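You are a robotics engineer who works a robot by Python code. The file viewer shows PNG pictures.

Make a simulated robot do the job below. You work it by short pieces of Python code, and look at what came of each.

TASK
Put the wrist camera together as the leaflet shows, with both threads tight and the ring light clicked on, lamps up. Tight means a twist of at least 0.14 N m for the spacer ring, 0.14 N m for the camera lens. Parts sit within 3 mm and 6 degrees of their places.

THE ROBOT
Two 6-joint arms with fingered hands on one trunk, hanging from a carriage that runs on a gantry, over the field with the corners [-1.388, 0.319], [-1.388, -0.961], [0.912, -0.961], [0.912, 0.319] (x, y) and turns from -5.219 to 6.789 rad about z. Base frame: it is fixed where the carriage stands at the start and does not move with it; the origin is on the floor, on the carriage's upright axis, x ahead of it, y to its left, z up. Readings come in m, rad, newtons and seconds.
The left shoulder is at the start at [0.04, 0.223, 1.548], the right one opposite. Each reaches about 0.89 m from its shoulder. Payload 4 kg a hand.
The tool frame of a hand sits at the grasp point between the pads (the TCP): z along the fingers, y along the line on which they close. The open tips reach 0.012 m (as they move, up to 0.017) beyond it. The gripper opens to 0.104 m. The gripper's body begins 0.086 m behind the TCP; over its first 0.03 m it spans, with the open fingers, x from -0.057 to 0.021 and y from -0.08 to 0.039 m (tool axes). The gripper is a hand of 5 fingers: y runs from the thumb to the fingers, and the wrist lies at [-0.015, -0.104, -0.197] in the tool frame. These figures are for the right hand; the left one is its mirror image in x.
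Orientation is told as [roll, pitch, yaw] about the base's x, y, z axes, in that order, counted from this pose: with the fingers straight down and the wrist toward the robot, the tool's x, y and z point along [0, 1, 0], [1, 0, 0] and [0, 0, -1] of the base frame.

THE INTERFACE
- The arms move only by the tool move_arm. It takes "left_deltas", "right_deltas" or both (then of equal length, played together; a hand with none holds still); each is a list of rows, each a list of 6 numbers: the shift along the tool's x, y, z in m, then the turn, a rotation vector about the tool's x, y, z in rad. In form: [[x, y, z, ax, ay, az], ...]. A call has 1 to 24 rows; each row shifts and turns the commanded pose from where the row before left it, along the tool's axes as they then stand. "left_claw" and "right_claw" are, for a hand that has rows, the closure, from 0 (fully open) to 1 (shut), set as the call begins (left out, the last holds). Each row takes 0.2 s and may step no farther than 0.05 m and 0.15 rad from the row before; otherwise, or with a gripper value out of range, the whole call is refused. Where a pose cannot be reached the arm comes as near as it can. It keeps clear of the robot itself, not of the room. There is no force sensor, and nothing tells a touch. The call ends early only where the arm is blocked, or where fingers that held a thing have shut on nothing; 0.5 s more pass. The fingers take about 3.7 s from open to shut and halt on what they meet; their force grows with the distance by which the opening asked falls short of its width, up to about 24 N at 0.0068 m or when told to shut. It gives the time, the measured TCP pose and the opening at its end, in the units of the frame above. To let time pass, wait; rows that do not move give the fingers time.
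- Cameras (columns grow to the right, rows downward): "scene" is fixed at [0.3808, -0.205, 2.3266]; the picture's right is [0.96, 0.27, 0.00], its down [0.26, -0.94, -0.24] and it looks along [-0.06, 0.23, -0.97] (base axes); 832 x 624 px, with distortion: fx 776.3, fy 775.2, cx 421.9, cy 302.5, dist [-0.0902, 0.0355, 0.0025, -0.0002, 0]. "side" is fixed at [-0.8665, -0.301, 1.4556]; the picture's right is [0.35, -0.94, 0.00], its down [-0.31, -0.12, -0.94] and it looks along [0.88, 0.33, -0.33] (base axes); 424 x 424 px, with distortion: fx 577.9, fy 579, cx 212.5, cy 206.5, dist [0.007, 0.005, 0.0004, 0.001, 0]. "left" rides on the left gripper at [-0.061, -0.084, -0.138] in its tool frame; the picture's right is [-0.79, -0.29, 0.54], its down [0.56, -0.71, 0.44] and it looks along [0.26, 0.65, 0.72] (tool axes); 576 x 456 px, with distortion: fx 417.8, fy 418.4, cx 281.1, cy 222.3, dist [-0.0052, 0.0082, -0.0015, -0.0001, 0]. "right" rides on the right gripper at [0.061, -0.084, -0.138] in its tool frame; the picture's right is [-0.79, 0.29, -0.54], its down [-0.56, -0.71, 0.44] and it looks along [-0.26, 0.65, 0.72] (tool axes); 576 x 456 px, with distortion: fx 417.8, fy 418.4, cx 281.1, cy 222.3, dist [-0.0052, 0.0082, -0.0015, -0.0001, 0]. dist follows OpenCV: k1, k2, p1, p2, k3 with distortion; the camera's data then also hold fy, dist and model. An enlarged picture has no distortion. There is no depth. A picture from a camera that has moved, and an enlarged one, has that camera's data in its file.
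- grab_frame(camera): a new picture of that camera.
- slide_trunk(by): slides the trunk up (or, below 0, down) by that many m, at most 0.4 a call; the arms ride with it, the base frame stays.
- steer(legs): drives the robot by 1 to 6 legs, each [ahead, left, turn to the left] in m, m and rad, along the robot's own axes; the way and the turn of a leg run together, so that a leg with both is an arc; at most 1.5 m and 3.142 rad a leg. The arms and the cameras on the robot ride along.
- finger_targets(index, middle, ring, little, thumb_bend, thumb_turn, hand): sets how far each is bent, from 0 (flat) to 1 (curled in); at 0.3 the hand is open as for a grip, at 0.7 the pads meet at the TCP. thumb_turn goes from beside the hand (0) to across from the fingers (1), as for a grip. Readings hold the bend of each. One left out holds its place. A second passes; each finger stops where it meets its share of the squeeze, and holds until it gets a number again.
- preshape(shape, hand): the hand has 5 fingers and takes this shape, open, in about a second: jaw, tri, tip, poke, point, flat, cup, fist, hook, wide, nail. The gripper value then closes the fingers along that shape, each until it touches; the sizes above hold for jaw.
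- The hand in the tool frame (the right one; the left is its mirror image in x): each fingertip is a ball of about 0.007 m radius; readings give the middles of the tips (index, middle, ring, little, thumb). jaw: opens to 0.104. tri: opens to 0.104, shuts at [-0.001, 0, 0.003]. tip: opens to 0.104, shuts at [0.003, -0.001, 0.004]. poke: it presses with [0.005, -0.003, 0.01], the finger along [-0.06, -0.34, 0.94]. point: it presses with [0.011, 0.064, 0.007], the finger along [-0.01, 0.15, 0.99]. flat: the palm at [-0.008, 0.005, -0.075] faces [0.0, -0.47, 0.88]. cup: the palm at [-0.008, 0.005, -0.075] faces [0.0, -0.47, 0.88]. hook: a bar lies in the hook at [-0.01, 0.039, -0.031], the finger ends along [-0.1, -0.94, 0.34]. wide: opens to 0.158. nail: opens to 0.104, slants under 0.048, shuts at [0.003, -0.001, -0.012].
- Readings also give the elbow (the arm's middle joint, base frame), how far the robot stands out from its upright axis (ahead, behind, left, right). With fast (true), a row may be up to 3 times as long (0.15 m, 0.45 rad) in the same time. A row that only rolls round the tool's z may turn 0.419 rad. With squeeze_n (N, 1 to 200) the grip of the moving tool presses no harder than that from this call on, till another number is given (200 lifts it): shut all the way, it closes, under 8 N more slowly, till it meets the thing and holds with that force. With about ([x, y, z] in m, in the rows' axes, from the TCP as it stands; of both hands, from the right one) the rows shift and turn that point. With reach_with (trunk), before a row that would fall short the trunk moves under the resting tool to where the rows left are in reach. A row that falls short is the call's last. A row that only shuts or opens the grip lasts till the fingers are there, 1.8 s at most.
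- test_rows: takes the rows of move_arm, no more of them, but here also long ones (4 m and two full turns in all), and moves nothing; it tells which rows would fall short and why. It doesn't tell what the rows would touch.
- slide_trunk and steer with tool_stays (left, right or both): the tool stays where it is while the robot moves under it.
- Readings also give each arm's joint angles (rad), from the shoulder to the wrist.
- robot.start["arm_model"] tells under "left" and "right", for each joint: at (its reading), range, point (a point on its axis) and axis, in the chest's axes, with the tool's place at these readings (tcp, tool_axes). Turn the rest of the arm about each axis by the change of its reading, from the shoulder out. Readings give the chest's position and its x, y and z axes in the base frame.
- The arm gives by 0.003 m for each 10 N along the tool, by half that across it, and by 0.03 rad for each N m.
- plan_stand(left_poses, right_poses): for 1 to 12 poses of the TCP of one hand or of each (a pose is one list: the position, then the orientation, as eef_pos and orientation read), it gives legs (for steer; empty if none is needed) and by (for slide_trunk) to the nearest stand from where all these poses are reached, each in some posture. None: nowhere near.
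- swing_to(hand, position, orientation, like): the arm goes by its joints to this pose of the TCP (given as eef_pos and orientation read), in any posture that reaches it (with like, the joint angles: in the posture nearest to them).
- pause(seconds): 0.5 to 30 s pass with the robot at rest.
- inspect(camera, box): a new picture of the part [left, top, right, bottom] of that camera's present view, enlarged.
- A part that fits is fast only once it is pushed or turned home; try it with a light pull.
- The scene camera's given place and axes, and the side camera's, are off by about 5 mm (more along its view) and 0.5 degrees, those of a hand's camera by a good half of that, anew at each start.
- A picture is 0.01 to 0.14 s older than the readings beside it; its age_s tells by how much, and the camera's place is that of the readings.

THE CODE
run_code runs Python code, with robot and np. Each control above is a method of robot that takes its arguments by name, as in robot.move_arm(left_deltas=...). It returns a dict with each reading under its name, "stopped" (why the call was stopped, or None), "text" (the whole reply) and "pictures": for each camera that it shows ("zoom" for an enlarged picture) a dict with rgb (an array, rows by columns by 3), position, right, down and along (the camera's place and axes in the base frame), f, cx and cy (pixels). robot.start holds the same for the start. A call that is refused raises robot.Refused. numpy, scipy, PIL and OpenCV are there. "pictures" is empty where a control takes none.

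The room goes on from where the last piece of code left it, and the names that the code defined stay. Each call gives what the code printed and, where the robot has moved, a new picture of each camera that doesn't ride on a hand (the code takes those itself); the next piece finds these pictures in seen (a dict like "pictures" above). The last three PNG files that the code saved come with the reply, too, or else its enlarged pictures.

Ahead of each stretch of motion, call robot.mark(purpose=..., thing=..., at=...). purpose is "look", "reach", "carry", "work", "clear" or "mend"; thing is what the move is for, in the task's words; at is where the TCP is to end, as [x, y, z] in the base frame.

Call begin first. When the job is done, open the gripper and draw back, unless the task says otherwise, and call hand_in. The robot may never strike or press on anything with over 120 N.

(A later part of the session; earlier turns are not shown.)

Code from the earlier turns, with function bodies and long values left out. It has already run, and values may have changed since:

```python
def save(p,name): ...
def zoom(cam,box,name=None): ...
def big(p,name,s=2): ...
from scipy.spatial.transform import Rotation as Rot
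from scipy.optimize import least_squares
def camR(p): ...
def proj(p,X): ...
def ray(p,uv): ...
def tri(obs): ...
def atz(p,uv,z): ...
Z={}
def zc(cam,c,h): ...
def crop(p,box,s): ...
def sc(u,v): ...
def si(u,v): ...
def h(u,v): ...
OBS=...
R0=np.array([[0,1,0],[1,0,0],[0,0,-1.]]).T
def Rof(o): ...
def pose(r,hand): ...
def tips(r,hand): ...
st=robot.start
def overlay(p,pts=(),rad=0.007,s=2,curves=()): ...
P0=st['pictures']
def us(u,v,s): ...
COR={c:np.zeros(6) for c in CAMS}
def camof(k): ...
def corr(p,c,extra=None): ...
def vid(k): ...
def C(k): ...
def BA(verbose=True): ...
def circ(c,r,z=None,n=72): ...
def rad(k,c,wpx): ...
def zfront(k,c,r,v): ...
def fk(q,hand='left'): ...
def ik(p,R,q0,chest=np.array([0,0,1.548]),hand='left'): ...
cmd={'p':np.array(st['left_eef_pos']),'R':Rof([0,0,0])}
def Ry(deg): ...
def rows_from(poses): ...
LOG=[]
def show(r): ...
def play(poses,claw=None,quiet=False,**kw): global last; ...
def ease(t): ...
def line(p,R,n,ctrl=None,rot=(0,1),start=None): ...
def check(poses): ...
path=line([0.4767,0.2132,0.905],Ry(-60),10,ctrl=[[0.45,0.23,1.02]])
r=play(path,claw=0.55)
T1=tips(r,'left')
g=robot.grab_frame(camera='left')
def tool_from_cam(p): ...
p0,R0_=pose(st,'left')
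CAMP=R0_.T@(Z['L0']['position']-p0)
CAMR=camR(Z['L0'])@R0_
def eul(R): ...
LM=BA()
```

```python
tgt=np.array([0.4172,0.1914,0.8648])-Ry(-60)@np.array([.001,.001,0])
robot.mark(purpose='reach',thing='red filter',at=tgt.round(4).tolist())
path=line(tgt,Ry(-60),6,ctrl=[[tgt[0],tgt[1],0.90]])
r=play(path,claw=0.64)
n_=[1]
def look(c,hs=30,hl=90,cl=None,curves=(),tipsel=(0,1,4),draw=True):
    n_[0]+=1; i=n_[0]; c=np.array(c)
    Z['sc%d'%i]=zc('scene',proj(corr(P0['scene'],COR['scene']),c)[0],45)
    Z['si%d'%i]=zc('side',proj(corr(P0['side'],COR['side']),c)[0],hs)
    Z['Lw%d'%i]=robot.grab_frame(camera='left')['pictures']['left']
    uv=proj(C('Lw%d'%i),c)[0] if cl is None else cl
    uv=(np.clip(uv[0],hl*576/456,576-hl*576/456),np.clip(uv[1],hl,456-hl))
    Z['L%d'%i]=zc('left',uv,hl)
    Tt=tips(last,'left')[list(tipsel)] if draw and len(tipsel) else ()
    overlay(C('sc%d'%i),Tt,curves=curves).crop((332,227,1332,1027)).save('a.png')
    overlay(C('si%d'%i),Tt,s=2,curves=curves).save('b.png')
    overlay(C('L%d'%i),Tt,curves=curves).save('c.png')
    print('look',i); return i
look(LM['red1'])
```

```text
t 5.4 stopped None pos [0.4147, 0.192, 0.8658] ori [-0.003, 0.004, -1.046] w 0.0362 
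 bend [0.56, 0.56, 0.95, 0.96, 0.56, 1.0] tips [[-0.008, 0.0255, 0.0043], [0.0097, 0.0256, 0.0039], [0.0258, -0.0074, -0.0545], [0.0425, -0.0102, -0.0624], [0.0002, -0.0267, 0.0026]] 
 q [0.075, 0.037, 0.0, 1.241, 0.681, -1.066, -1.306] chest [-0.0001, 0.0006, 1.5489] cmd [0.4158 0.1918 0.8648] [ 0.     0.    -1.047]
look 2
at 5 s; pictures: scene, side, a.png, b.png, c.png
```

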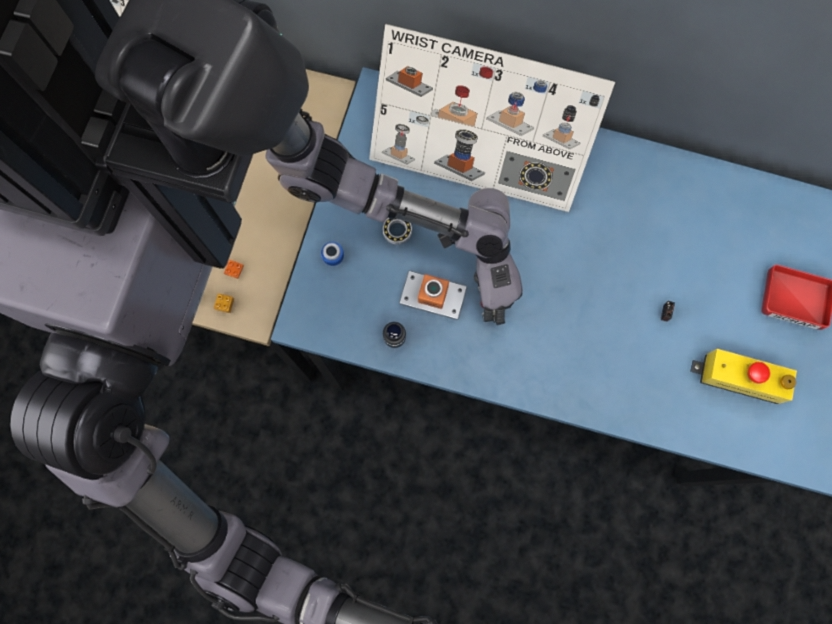

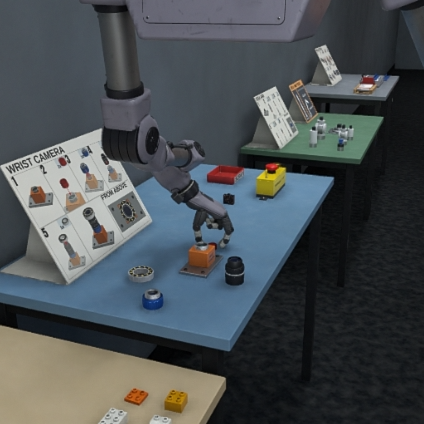

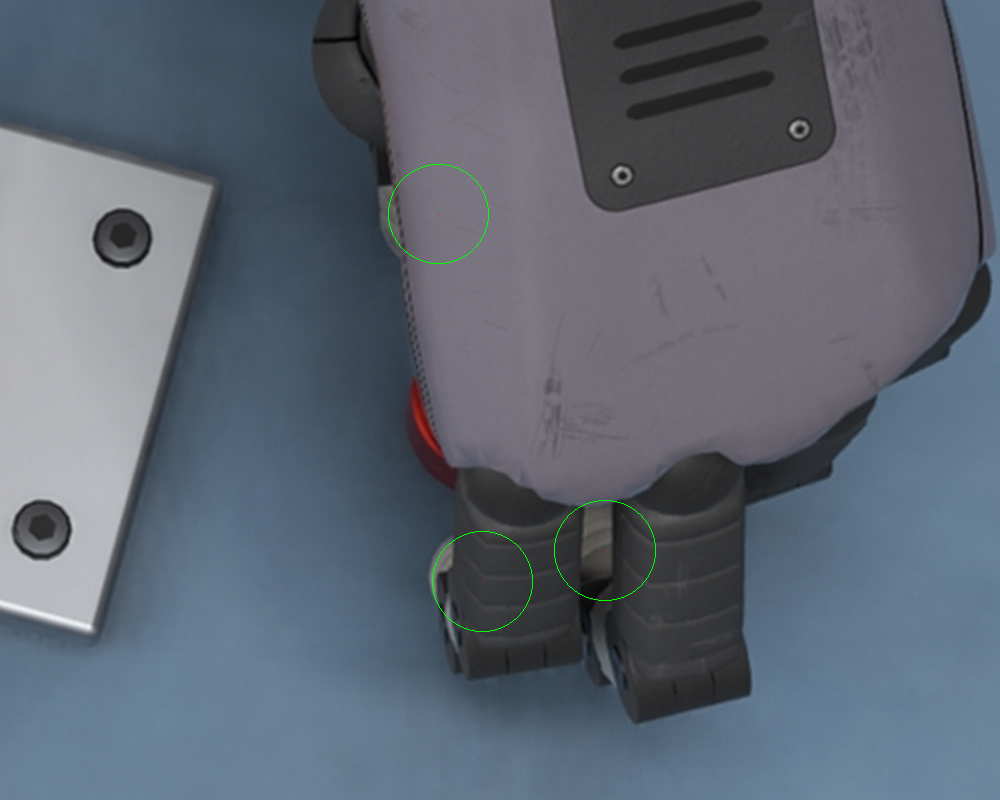

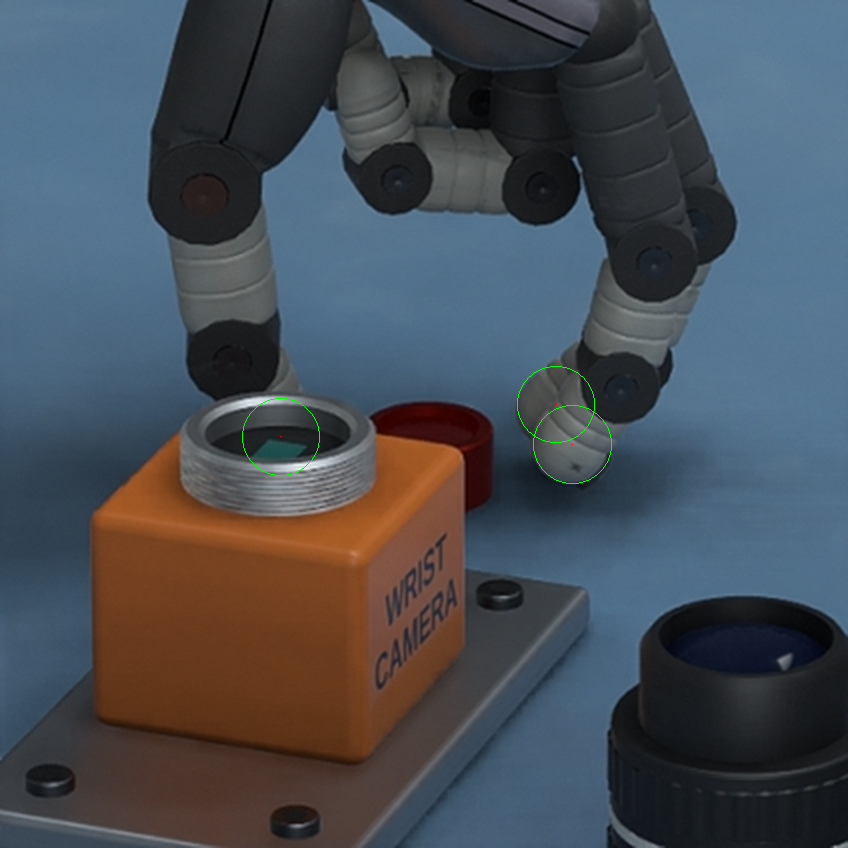

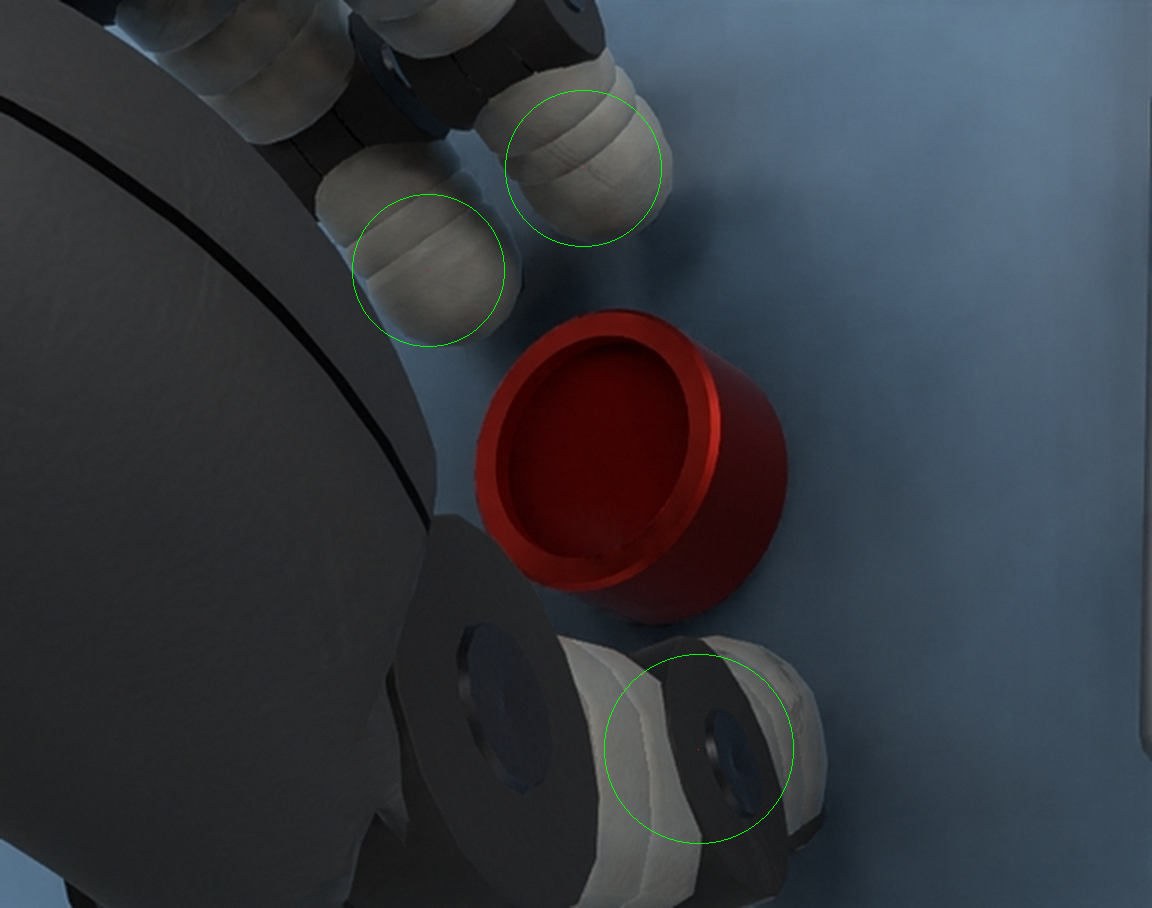

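```python
p=cmd['p']+[0,0,-0.0018]
r=play([(p,cmd['R']),(p,cmd['R'])],claw=1.0,squeeze_n=8)
look(LM['red1'])
```

```text
t 6.2 stopped None pos [0.4148, 0.1929, 0.8647] ori [-0.003, 0.004, -1.046] w 0.0201 
 bend [0.62, 0.63, 0.95, 0.96, 0.62, 1.0] tips [[-0.007, 0.0171, 0.0045], [0.0098, 0.0156, 0.0055], [0.0258, -0.0074, -0.0545], [0.0425, -0.0102, -0.0624], [0.0002, -0.0191, 0.0029]] 
 q [0.079, 0.037, 0.0, 1.23, 0.682, -1.061, -1.311] chest [-0.0001, 0.0006, 1.5489] cmd [0.4158 0.1918 0.863 ] [ 0.     0.    -1.047]
look 3
at 6 s; pictures: scene, side, a.png, b.png, c.png
```

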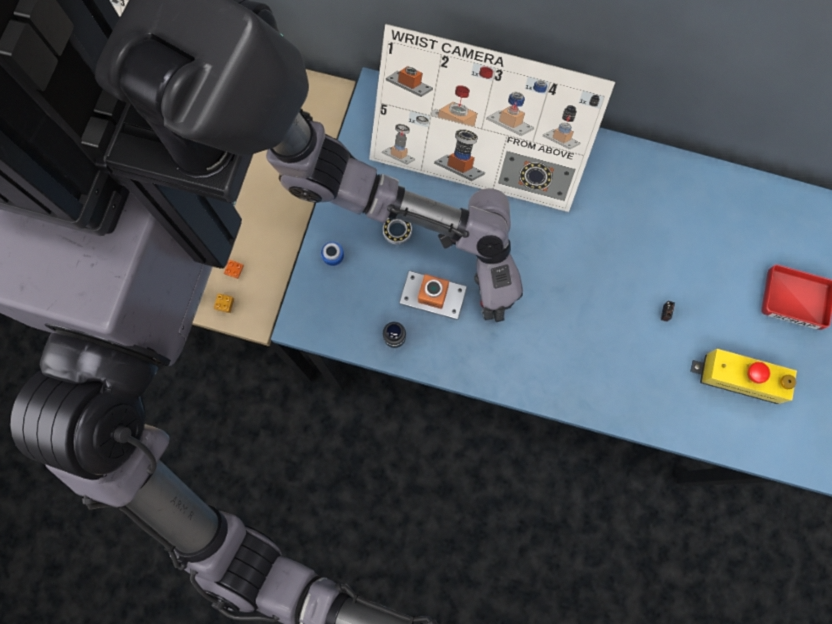

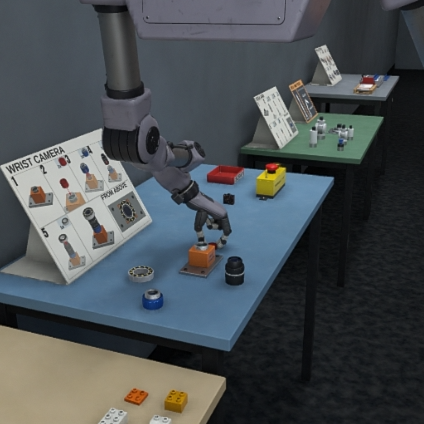

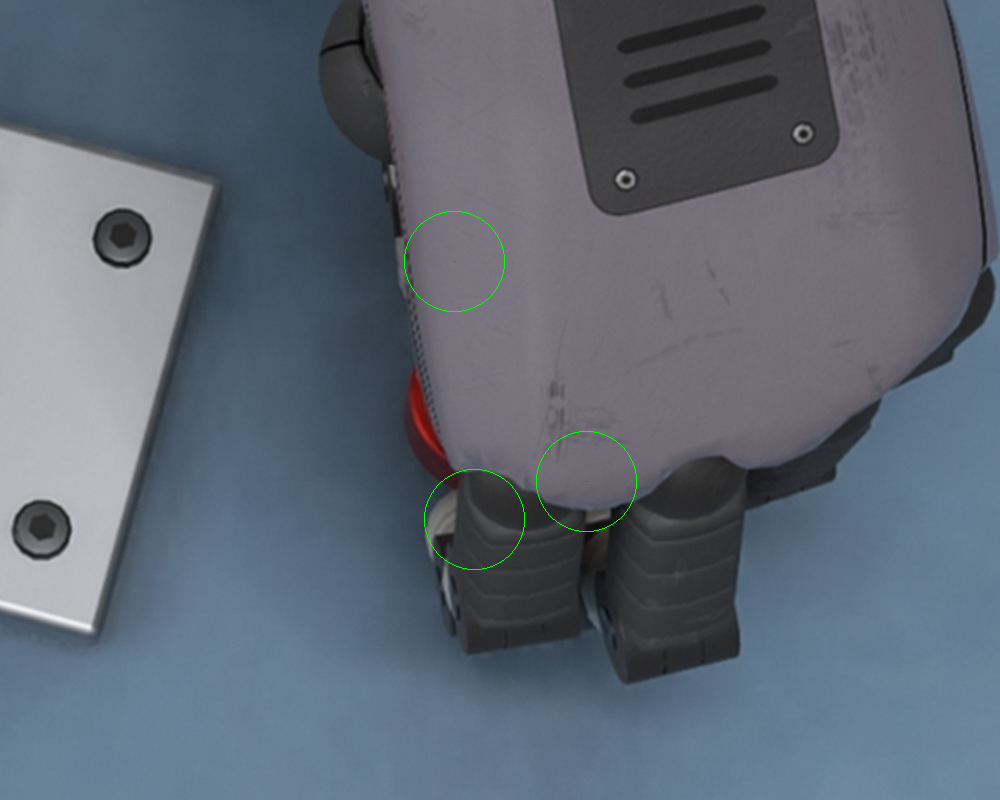

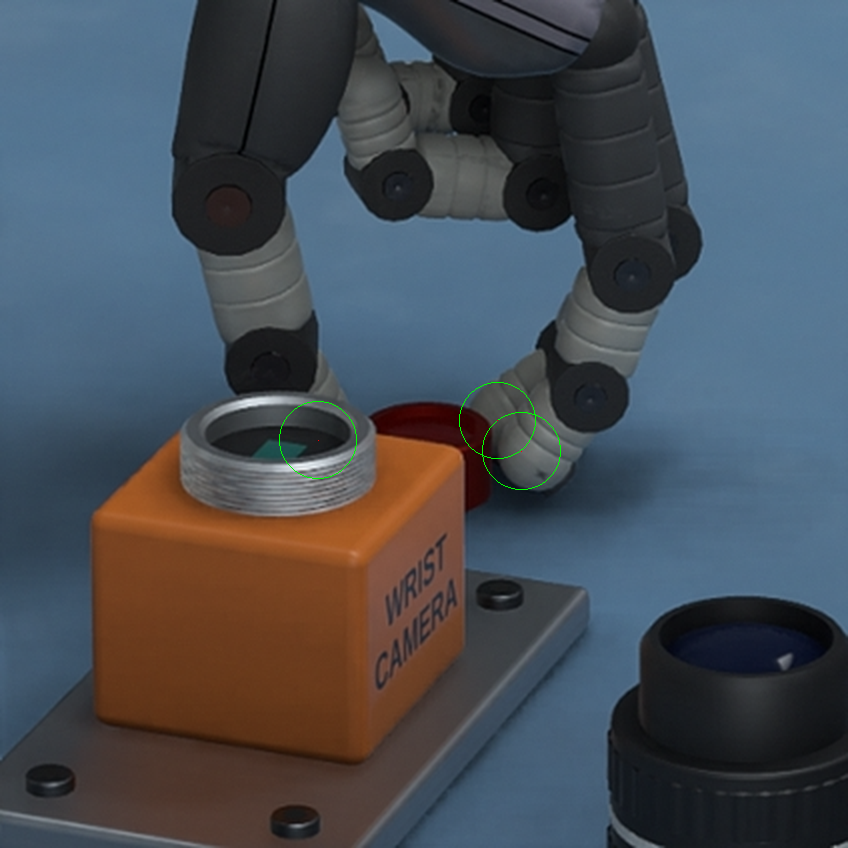

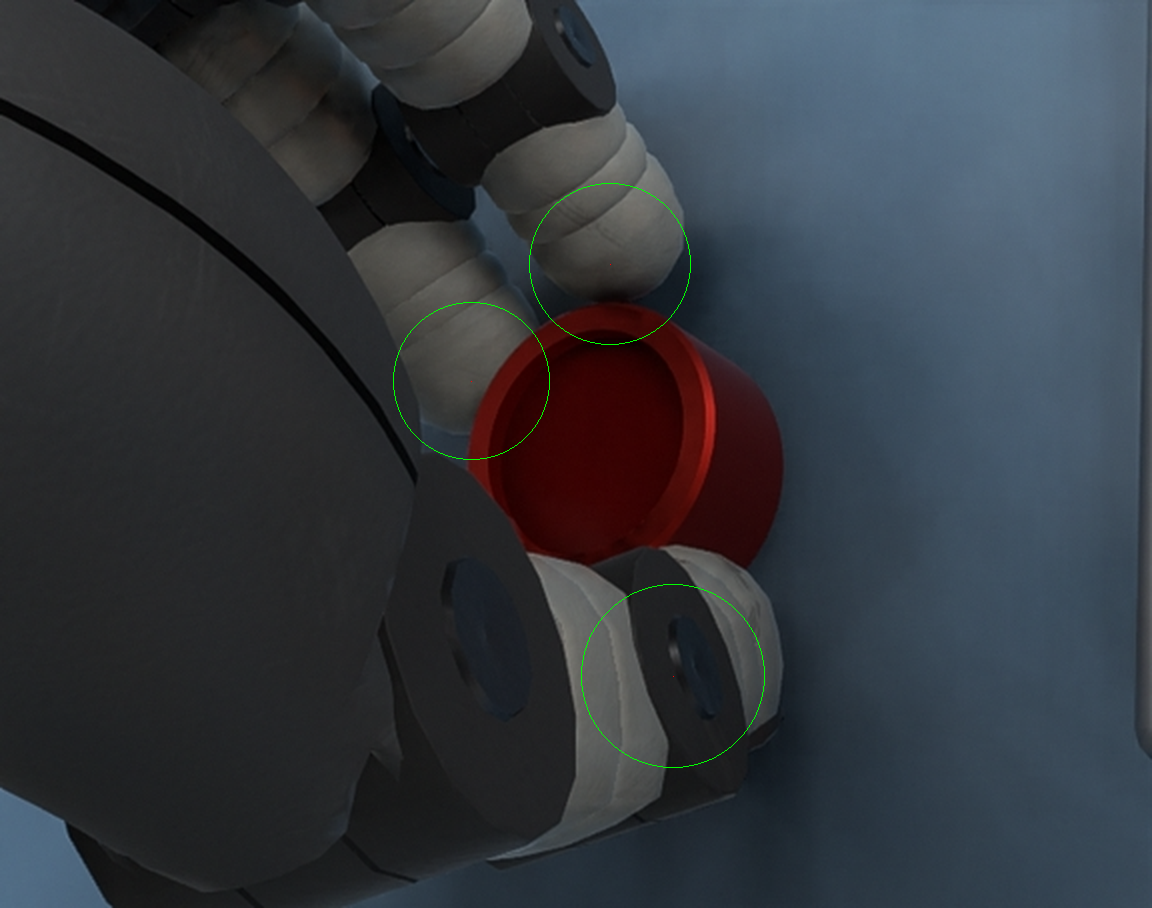

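```python
tgt=cmd['p']+[-0.1053,-0.0130,0.064]
robot.mark(purpose='carry',thing='red filter',at=[round(tgt[0],4),round(tgt[1],4),0.917])
path=line(tgt,cmd['R'],9,ctrl=[cmd['p']+[0,0,0.08],tgt+[0.01,0,0.035]])
r=play(path)
look(LM['neck']+[0,0,0.008],hs=26,tipsel=(),curves=[circ(LM['neck'],.0165)])
```

```text
t 8.4 stopped None pos [0.309, 0.1798, 0.9271] ori [-0.001, 0.004, -1.046] w 0.0182 
 bend [0.64, 0.65, 1.0, 1.0, 0.62, 1.0] tips [[-0.0072, 0.0147, 0.003], [0.0099, 0.0134, 0.0037], [0.0262, -0.0058, -0.0643], [0.0433, -0.007, -0.072], [0.0007, -0.0167, 0.0038]] 
 q [-0.302, 0.007, 0.0, 1.808, 0.595, -1.213, -1.173] chest [-0.0001, 0.0006, 1.5489] cmd [0.3105 0.1788 0.927 ] [ 0.     0.    -1.047]
look 4
at 8 s; pictures: scene, side, a.png, b.png, c.png
```

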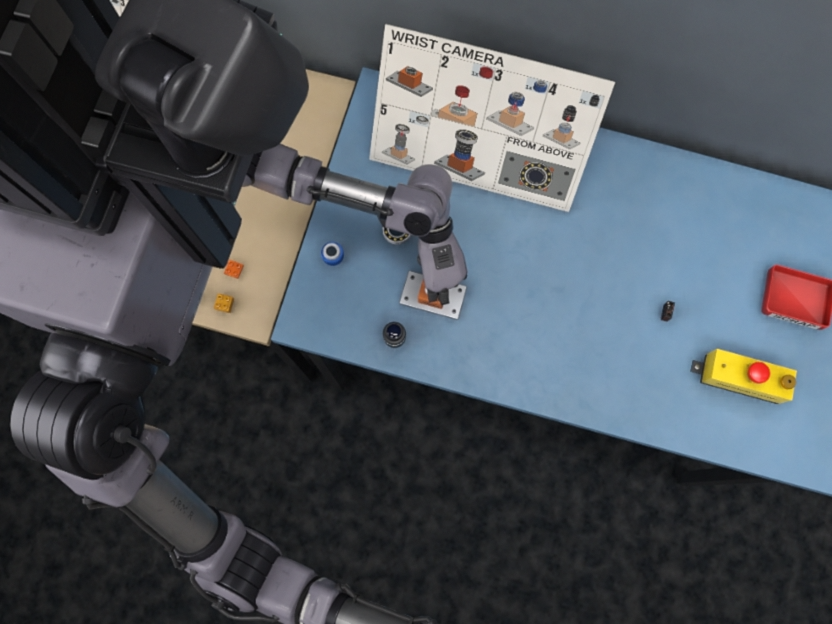

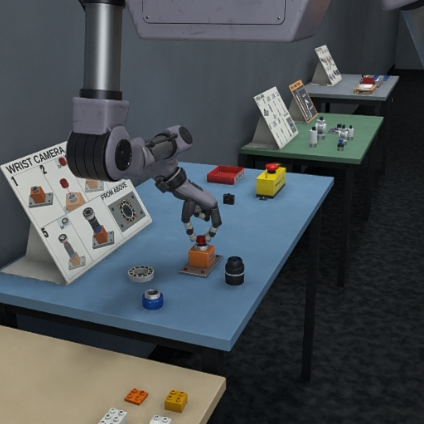

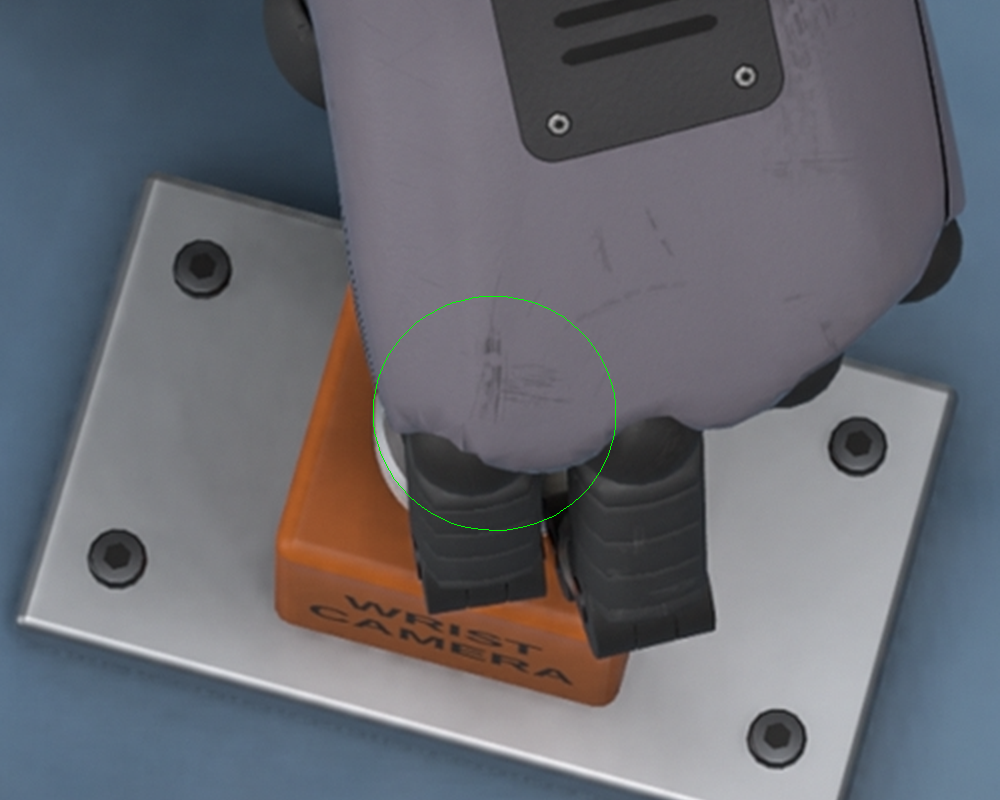

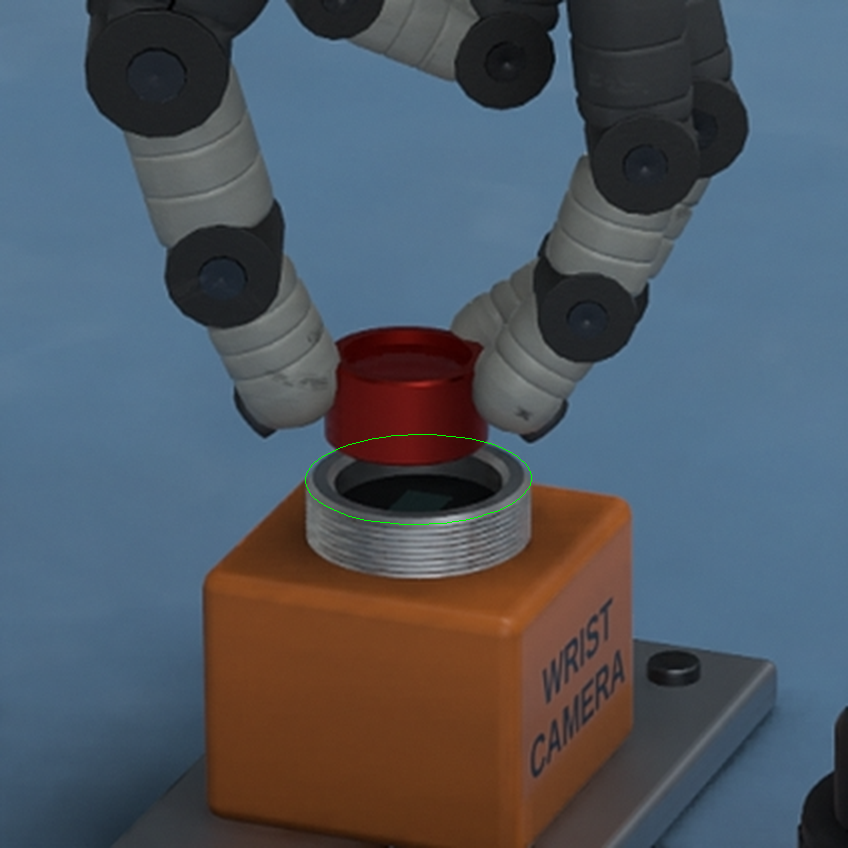

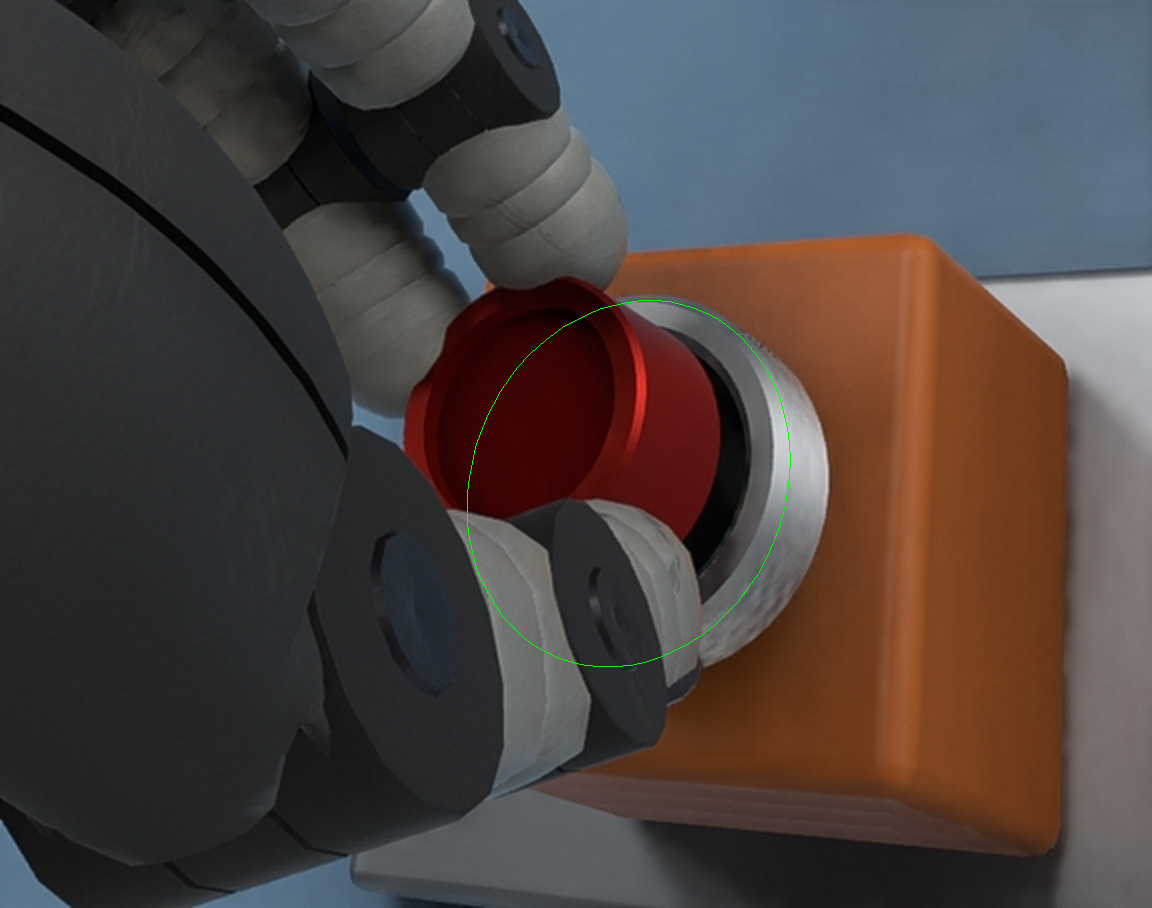

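```python
def fitc(items,c0,r=None,fixz=None):
    # items: (picture, [uv], radius or None, dz); horizontal circles with one centre
    def res(x):
        c=np.r_[x[:2],x[2] if fixz is None else fixz]; out=[]
        for p,uvs,rr,dz in items:
            for uv in uvs:
                X=atz(p,uv,c[2]+dz); out.append(np.linalg.norm(X[:2]-c[:2])-(x[3] if rr is None else rr))
        return np.array(out)*1000
    s=least_squares(res,np.r_[c0,0.012],x_scale=.001); return np.r_[s.x[:2],s.x[2] if fixz is None else fixz].round(5),round(s.x[3],5),s.fun.round(2)
U=lambda L,s=2:[us(u,v,s) for u,v in L]
print('red inner r',fitc([(C('L1_red'),U([(358,395),(887,390),(630,156),(615,628)]),None,0)],LM['red1'],fixz=LM['red1'][2]))
print('neck in L4',fitc([(C('L4'),U([(772,450),(765,395),(745,355),(712,322),(765,520),(740,570),(712,603)]),None,0)],LM['neck'],fixz=LM['neck'][2]))
Z['L4b']=zoom('left',[265,255,379,345]); overlay(C('L4b'),curves=[circ(LM['neck'],.0136)]).save('a.png')
X,e=tri([(C('L4'),us(519,416,2)),(C('si4'),us(407,354.5,2))]); print(X,e, X-LM['neck'])
cv=[circ(X,.0092),circ(X,.0119,X[2]-.012)]
overlay(C('L4'),curves=cv).save('b.png'); overlay(C('Lw4'),pts=[LM[k] for k in('s1','s2','s3','s4','lens')],rad=.004).save('c.png')
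```

```text
red inner r (array([0.41675, 0.19207, 0.86274]), np.float64(0.00939), array([-0.01, -0.01,  0.01,  0.01]))
neck in L4 (array([0.31277, 0.17874, 0.90663]), np.float64(0.01621), array([-0.19,  0.03,  0.03,  0.01,  0.16,  0.05, -0.08]))
[0.30942853 0.17986603 0.92713218] [np.float64(0.00018303886458420626), np.float64(0.0001830388645842264)] [-0.00206218  0.00057683  0.02050216]
at 8 s; pictures: a.png, b.png, c.png
```

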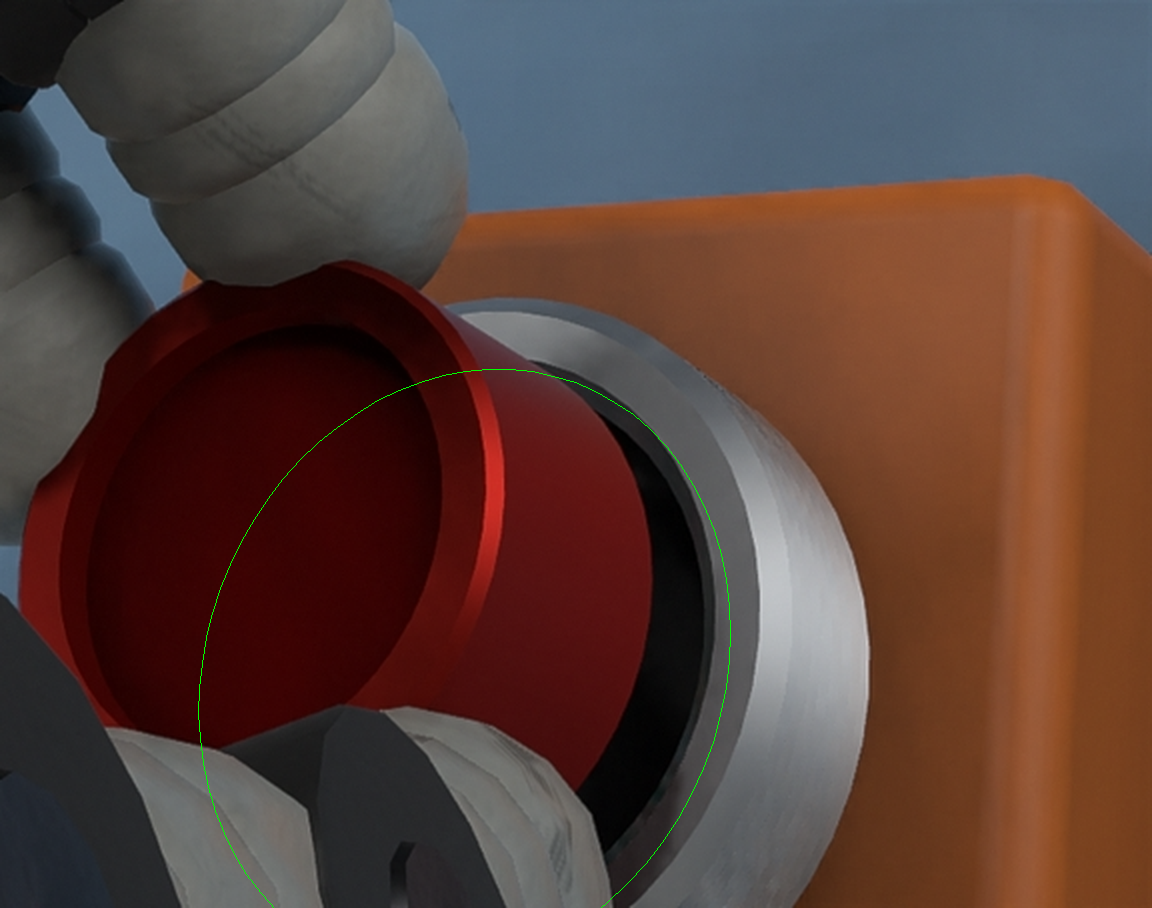

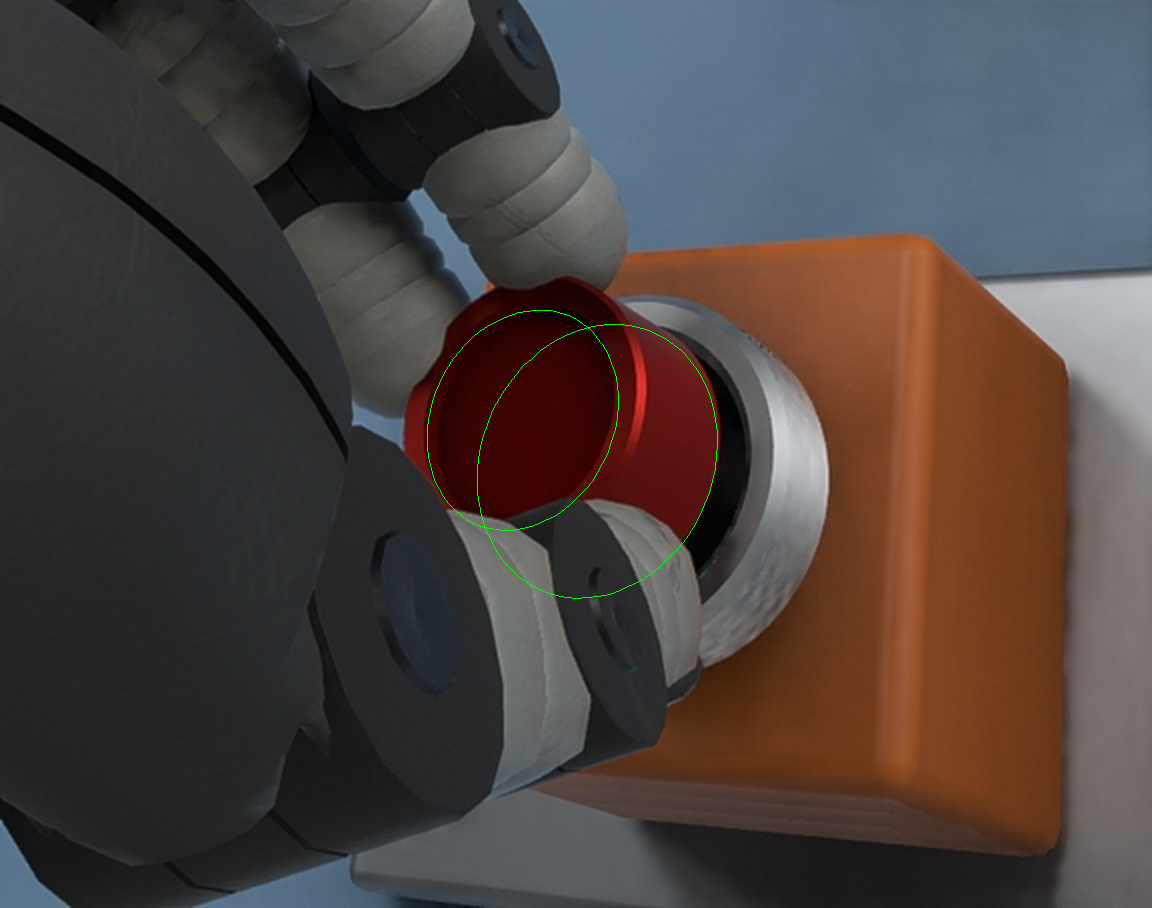

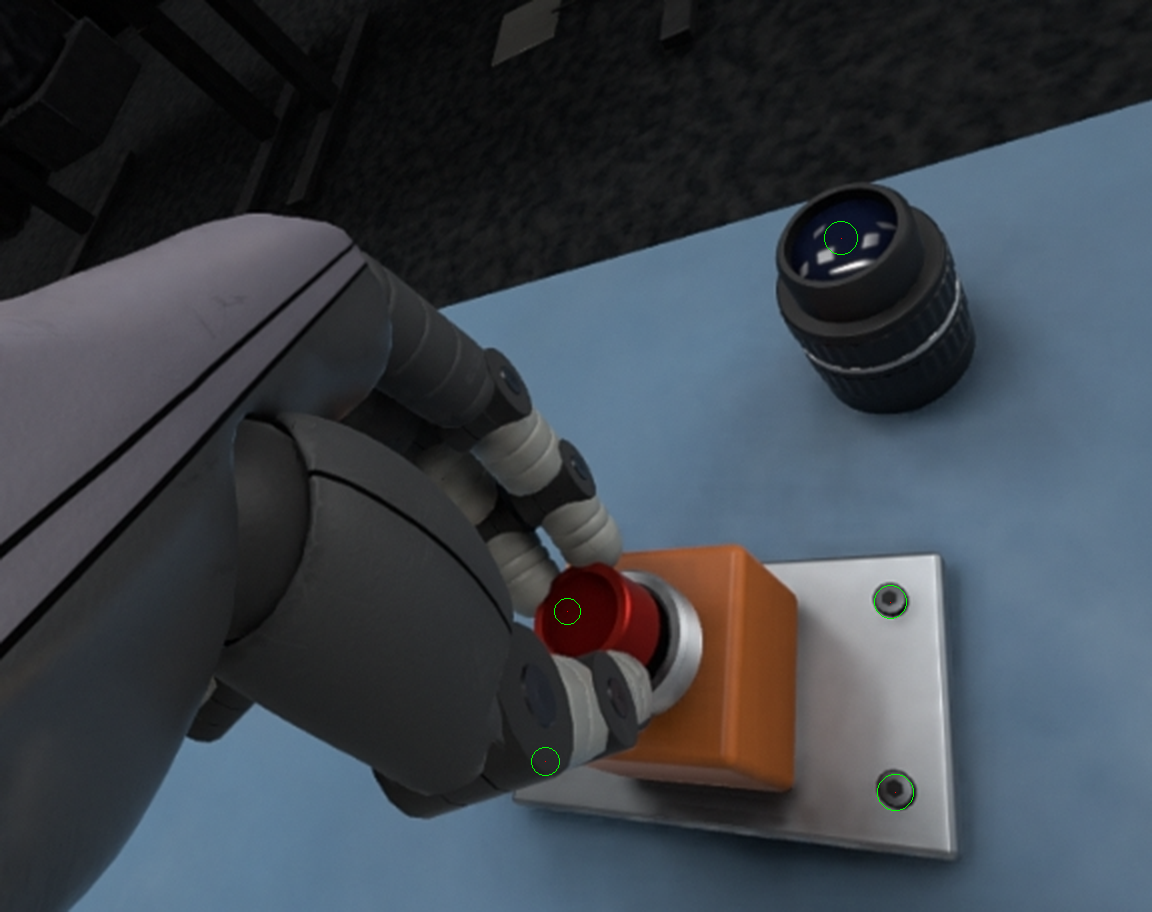

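```python
OBS['s1'].append(('Lw4',us(894.5,789,2)));OBS['s2'].append(('Lw4',us(889.5,598.3,2)));OBS['lens'].append(('Lw4',us(841,236,2)))
LM=BA()
X,e=tri([(C('L4'),us(519,416,2)),(C('si4'),us(407,354.5,2))]); print(X,e, X-LM['neck'])
f=fitc([(C('L4b'),U([(441,495),(420,392),(370,335),(310,324),(200,357),(120,435),(60,580),(80,675),(355,703),(420,595)]),.0094,0),(C('si4'),U([(407,326),(407,381)]),.0114,0)],X); print(f,f[0]-LM['neck'])
print('neck in L4',fitc([(C('L4b'),U([(760,620),(748,505),(703,405),(610,333),(500,311),(745,735),(690,855)]),None,0)],LM['neck'],fixz=LM['neck'][2]))
```

```text
kn sc_h0 [0.41 0.03]
  kn sc_h0 [0.3  0.41]
  kn sc_h0 [-0.13  0.66]
  kn si_h0 [ 0.21 -0.35]
  kn si_h0 [ 0.13 -0.1 ]
  kn si_h0 [ 0.21 -0.07]
  kn si_h0 [-1.05 -0.2 ]
  kn L_f [-0.04  0.04]
  kn L_f [ 0.57 -0.34]
scene [ 2.6  1.2 10.3  5.3  7.6 -0.3]
side [-0.8 -0.7  7.1 -2.6 -5.6  2. ]
left [-1.2 -1.4 -2.7 -0.5  3.2  2.7]
red [0.4753 0.214  0.8628] [0.8 0.5 1. ]
blue [0.0993 0.205  0.8808] [0.7 0.6 0.8]
ring [0.2077 0.2891 0.864 ] [0.6 0.5 0.8]
lens [0.262  0.079  0.9057] [0.6 0.7 0.8]
neck [0.3114 0.179  0.9067] [0.6 0.5 0.8]
s1 [0.2637 0.2011 0.8604] [0.5 0.5 0.9]
s2 [0.2636 0.1571 0.8604] [0.5 0.6 0.9]
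s3 [0.3592 0.1569 0.8604] [0.6 0.6 0.9]
s4 [0.3595 0.2009 0.8604] [0.6 0.5 0.9]
led1 [0.2052 0.312  0.8652] [0.5 0.5 0.8]
led2 [0.217  0.3101 0.8652] [0.5 0.5 0.8]
led3 [0.2263 0.3025 0.8652] [0.5 0.5 0.8]
led4 [0.2305 0.2914 0.8652] [0.5 0.5 0.8]
led5 [0.2287 0.2795 0.8652] [0.5 0.5 0.8]
red1 [0.4165 0.1921 0.8627] [0.7 0.5 0.9]
[0.30972438 0.18001197 0.92677634] [np.float64(0.00011339837751995024), np.float64(0.00011339837751995897)] [-0.00170079  0.00098769  0.02011675]
(array([0.30945, 0.1803 , 0.92708]), np.float64(0.012), array([-0.35,  0.13,  0.39,  0.  , -0.52, -0.72, -0.08, -0.16, -0.46,
       -0.65, -0.99, -1.07])) [-0.00197517  0.00127572  0.02042041]
neck in L4 (array([0.31196, 0.17909, 0.90666]), np.float64(0.01585), array([-0.22, -0.04,  0.23,  0.07, -0.12, -0.04,  0.13]))
at 8 s; pictures: none, as the robot has not moved
```

```python
tgt=cmd['p']+[0.0021,-0.0009,-0.007]
r=play(line(tgt,cmd['R'],3,ctrl=[tgt+[0,0,0.005]]))
look(LM['neck']+[0,0,0.008],hs=26,hl=60,tipsel=(),curves=[circ(LM['neck'],.0155)])
```

```text
t 9.2 stopped None pos [0.3112, 0.1782, 0.9195] ori [-0.005, 0.004, -1.049] w 0.0182 
 bend [0.64, 0.65, 1.0, 1.0, 0.62, 1.0] tips [[-0.0072, 0.0147, 0.003], [0.0099, 0.0134, 0.0037], [0.0262, -0.0058, -0.0643], [0.0433, -0.007, -0.072], [0.0007, -0.0167, 0.0038]] 
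 q [-0.288, 0.005, 0.0, 1.772, 0.599, -1.197, -1.187] chest [-0.0001, 0.0006, 1.5489] cmd [0.3126 0.1779 0.92  ] [ 0.     0.    -1.047]
look 5
at 9 s; pictures: scene, side, a.png, b.png, c.png
```

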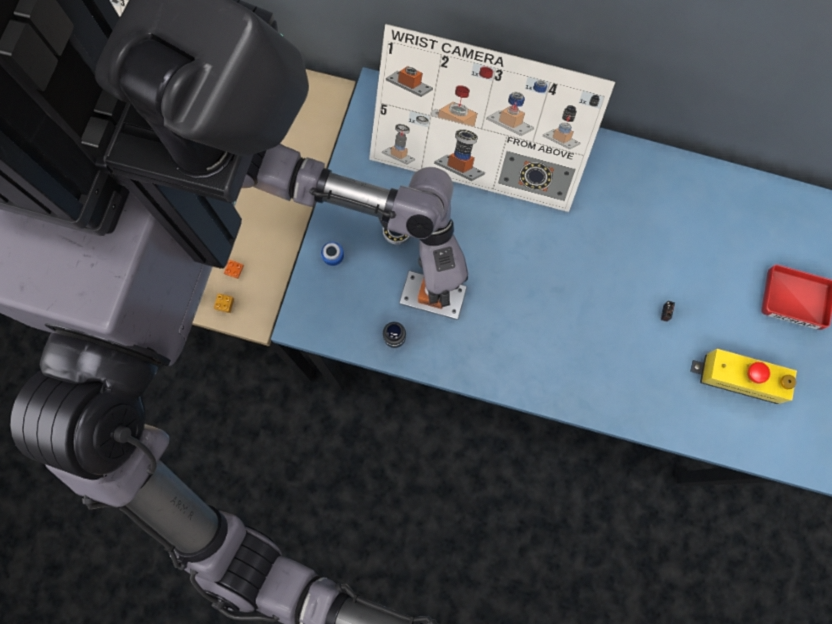

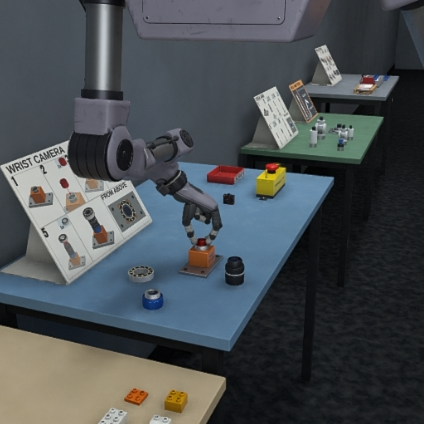

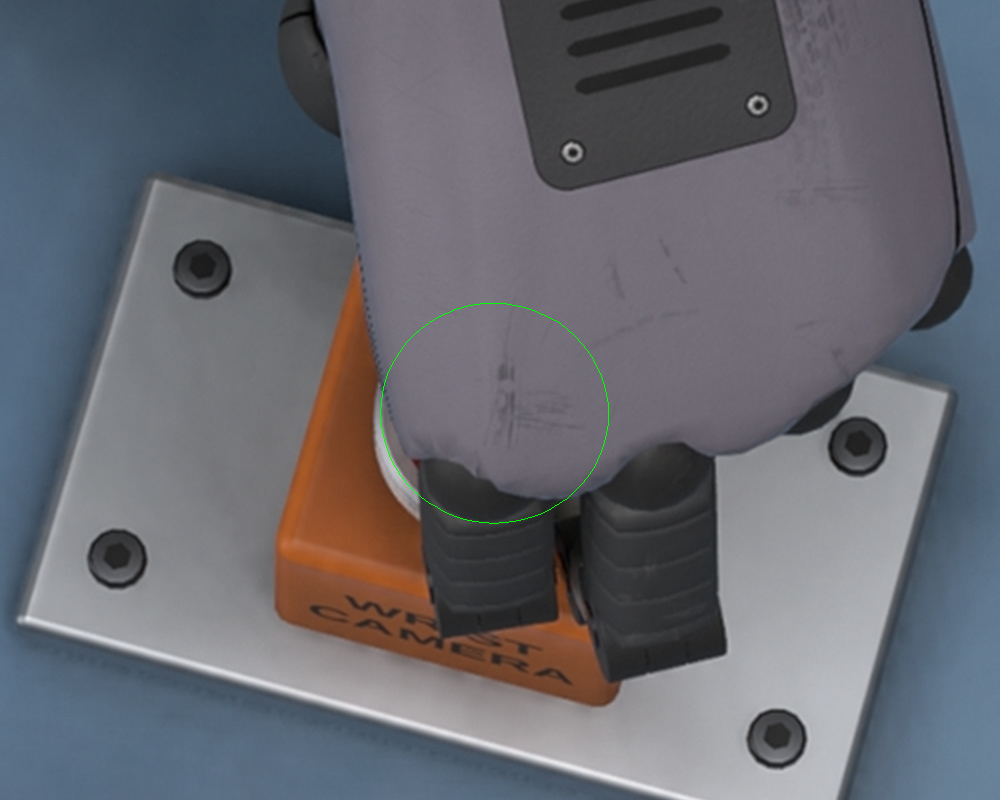

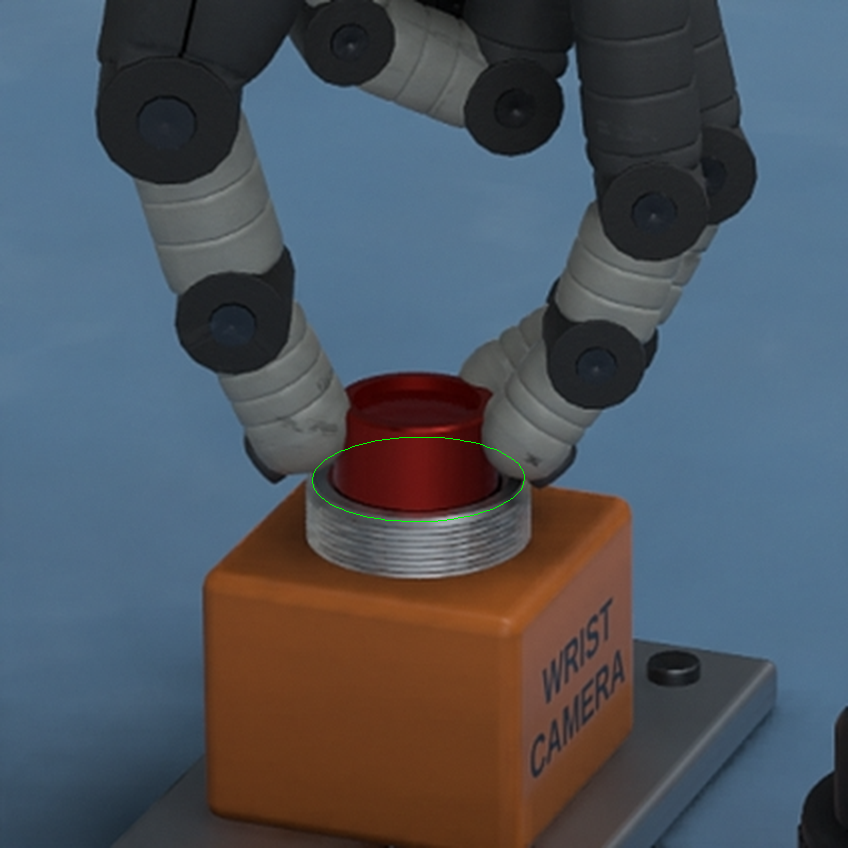

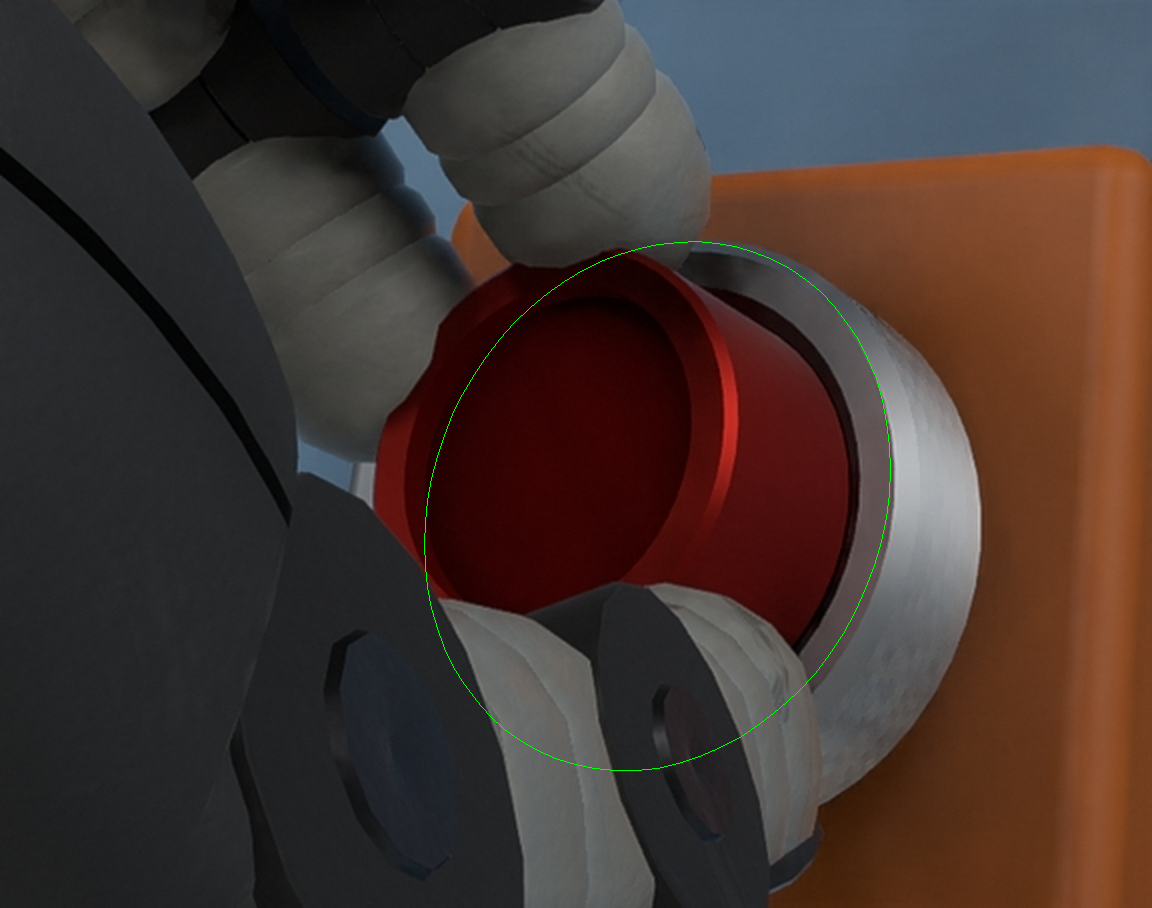

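```python
tgt=cmd['p']+[0.0001,-0.0002,-0.0026]
r=play(line(tgt,cmd['R'],2))
robot.mark(purpose='clear',thing='red filter',at=[round(tgt[0],4),round(tgt[1],4),0.95])
r=play([(tgt,cmd['R'])],claw=0.66)
look(LM['neck']+[0,0,0.008],hs=26,hl=60,tipsel=())
```

```text
t 9.9 stopped None pos [0.3124, 0.1778, 0.9178] ori [-0.003, 0.002, -1.049] w 0.0175 
 bend [0.65, 0.65, 1.0, 1.0, 0.63, 1.0] tips [[-0.0072, 0.0147, 0.003], [0.0103, 0.0139, 0.0028], [0.0272, -0.0044, -0.0657], [0.0433, -0.007, -0.072], [-0.0001, -0.0182, 0.0027]] 
 q [-0.286, 0.003, 0.0, 1.765, 0.599, -1.192, -1.19] chest [-0.0001, 0.0007, 1.549] cmd [0.3127 0.1777 0.9174] [ 0.     0.    -1.047]
t 11.6 stopped None pos [0.3126, 0.1791, 0.9182] ori [-0.003, 0.003, -1.047] w 0.038 
 bend [0.57, 0.56, 0.95, 0.96, 0.54, 1.0] tips [[-0.0083, 0.0251, 0.0032], [0.0101, 0.0244, 0.004], [0.0264, -0.0067, -0.0561], [0.042, -0.0097, -0.0614], [0.0003, -0.0259, 0.0022]] 
 q [-0.284, 0.003, 0.0, 1.763, 0.599, -1.19, -1.192] chest [-0.0001, 0.0006, 1.5489] cmd [0.3127 0.1777 0.9174] [ 0.     0.    -1.047]
look 6
at 12 s; pictures: scene, side, a.png, b.png, c.png
```

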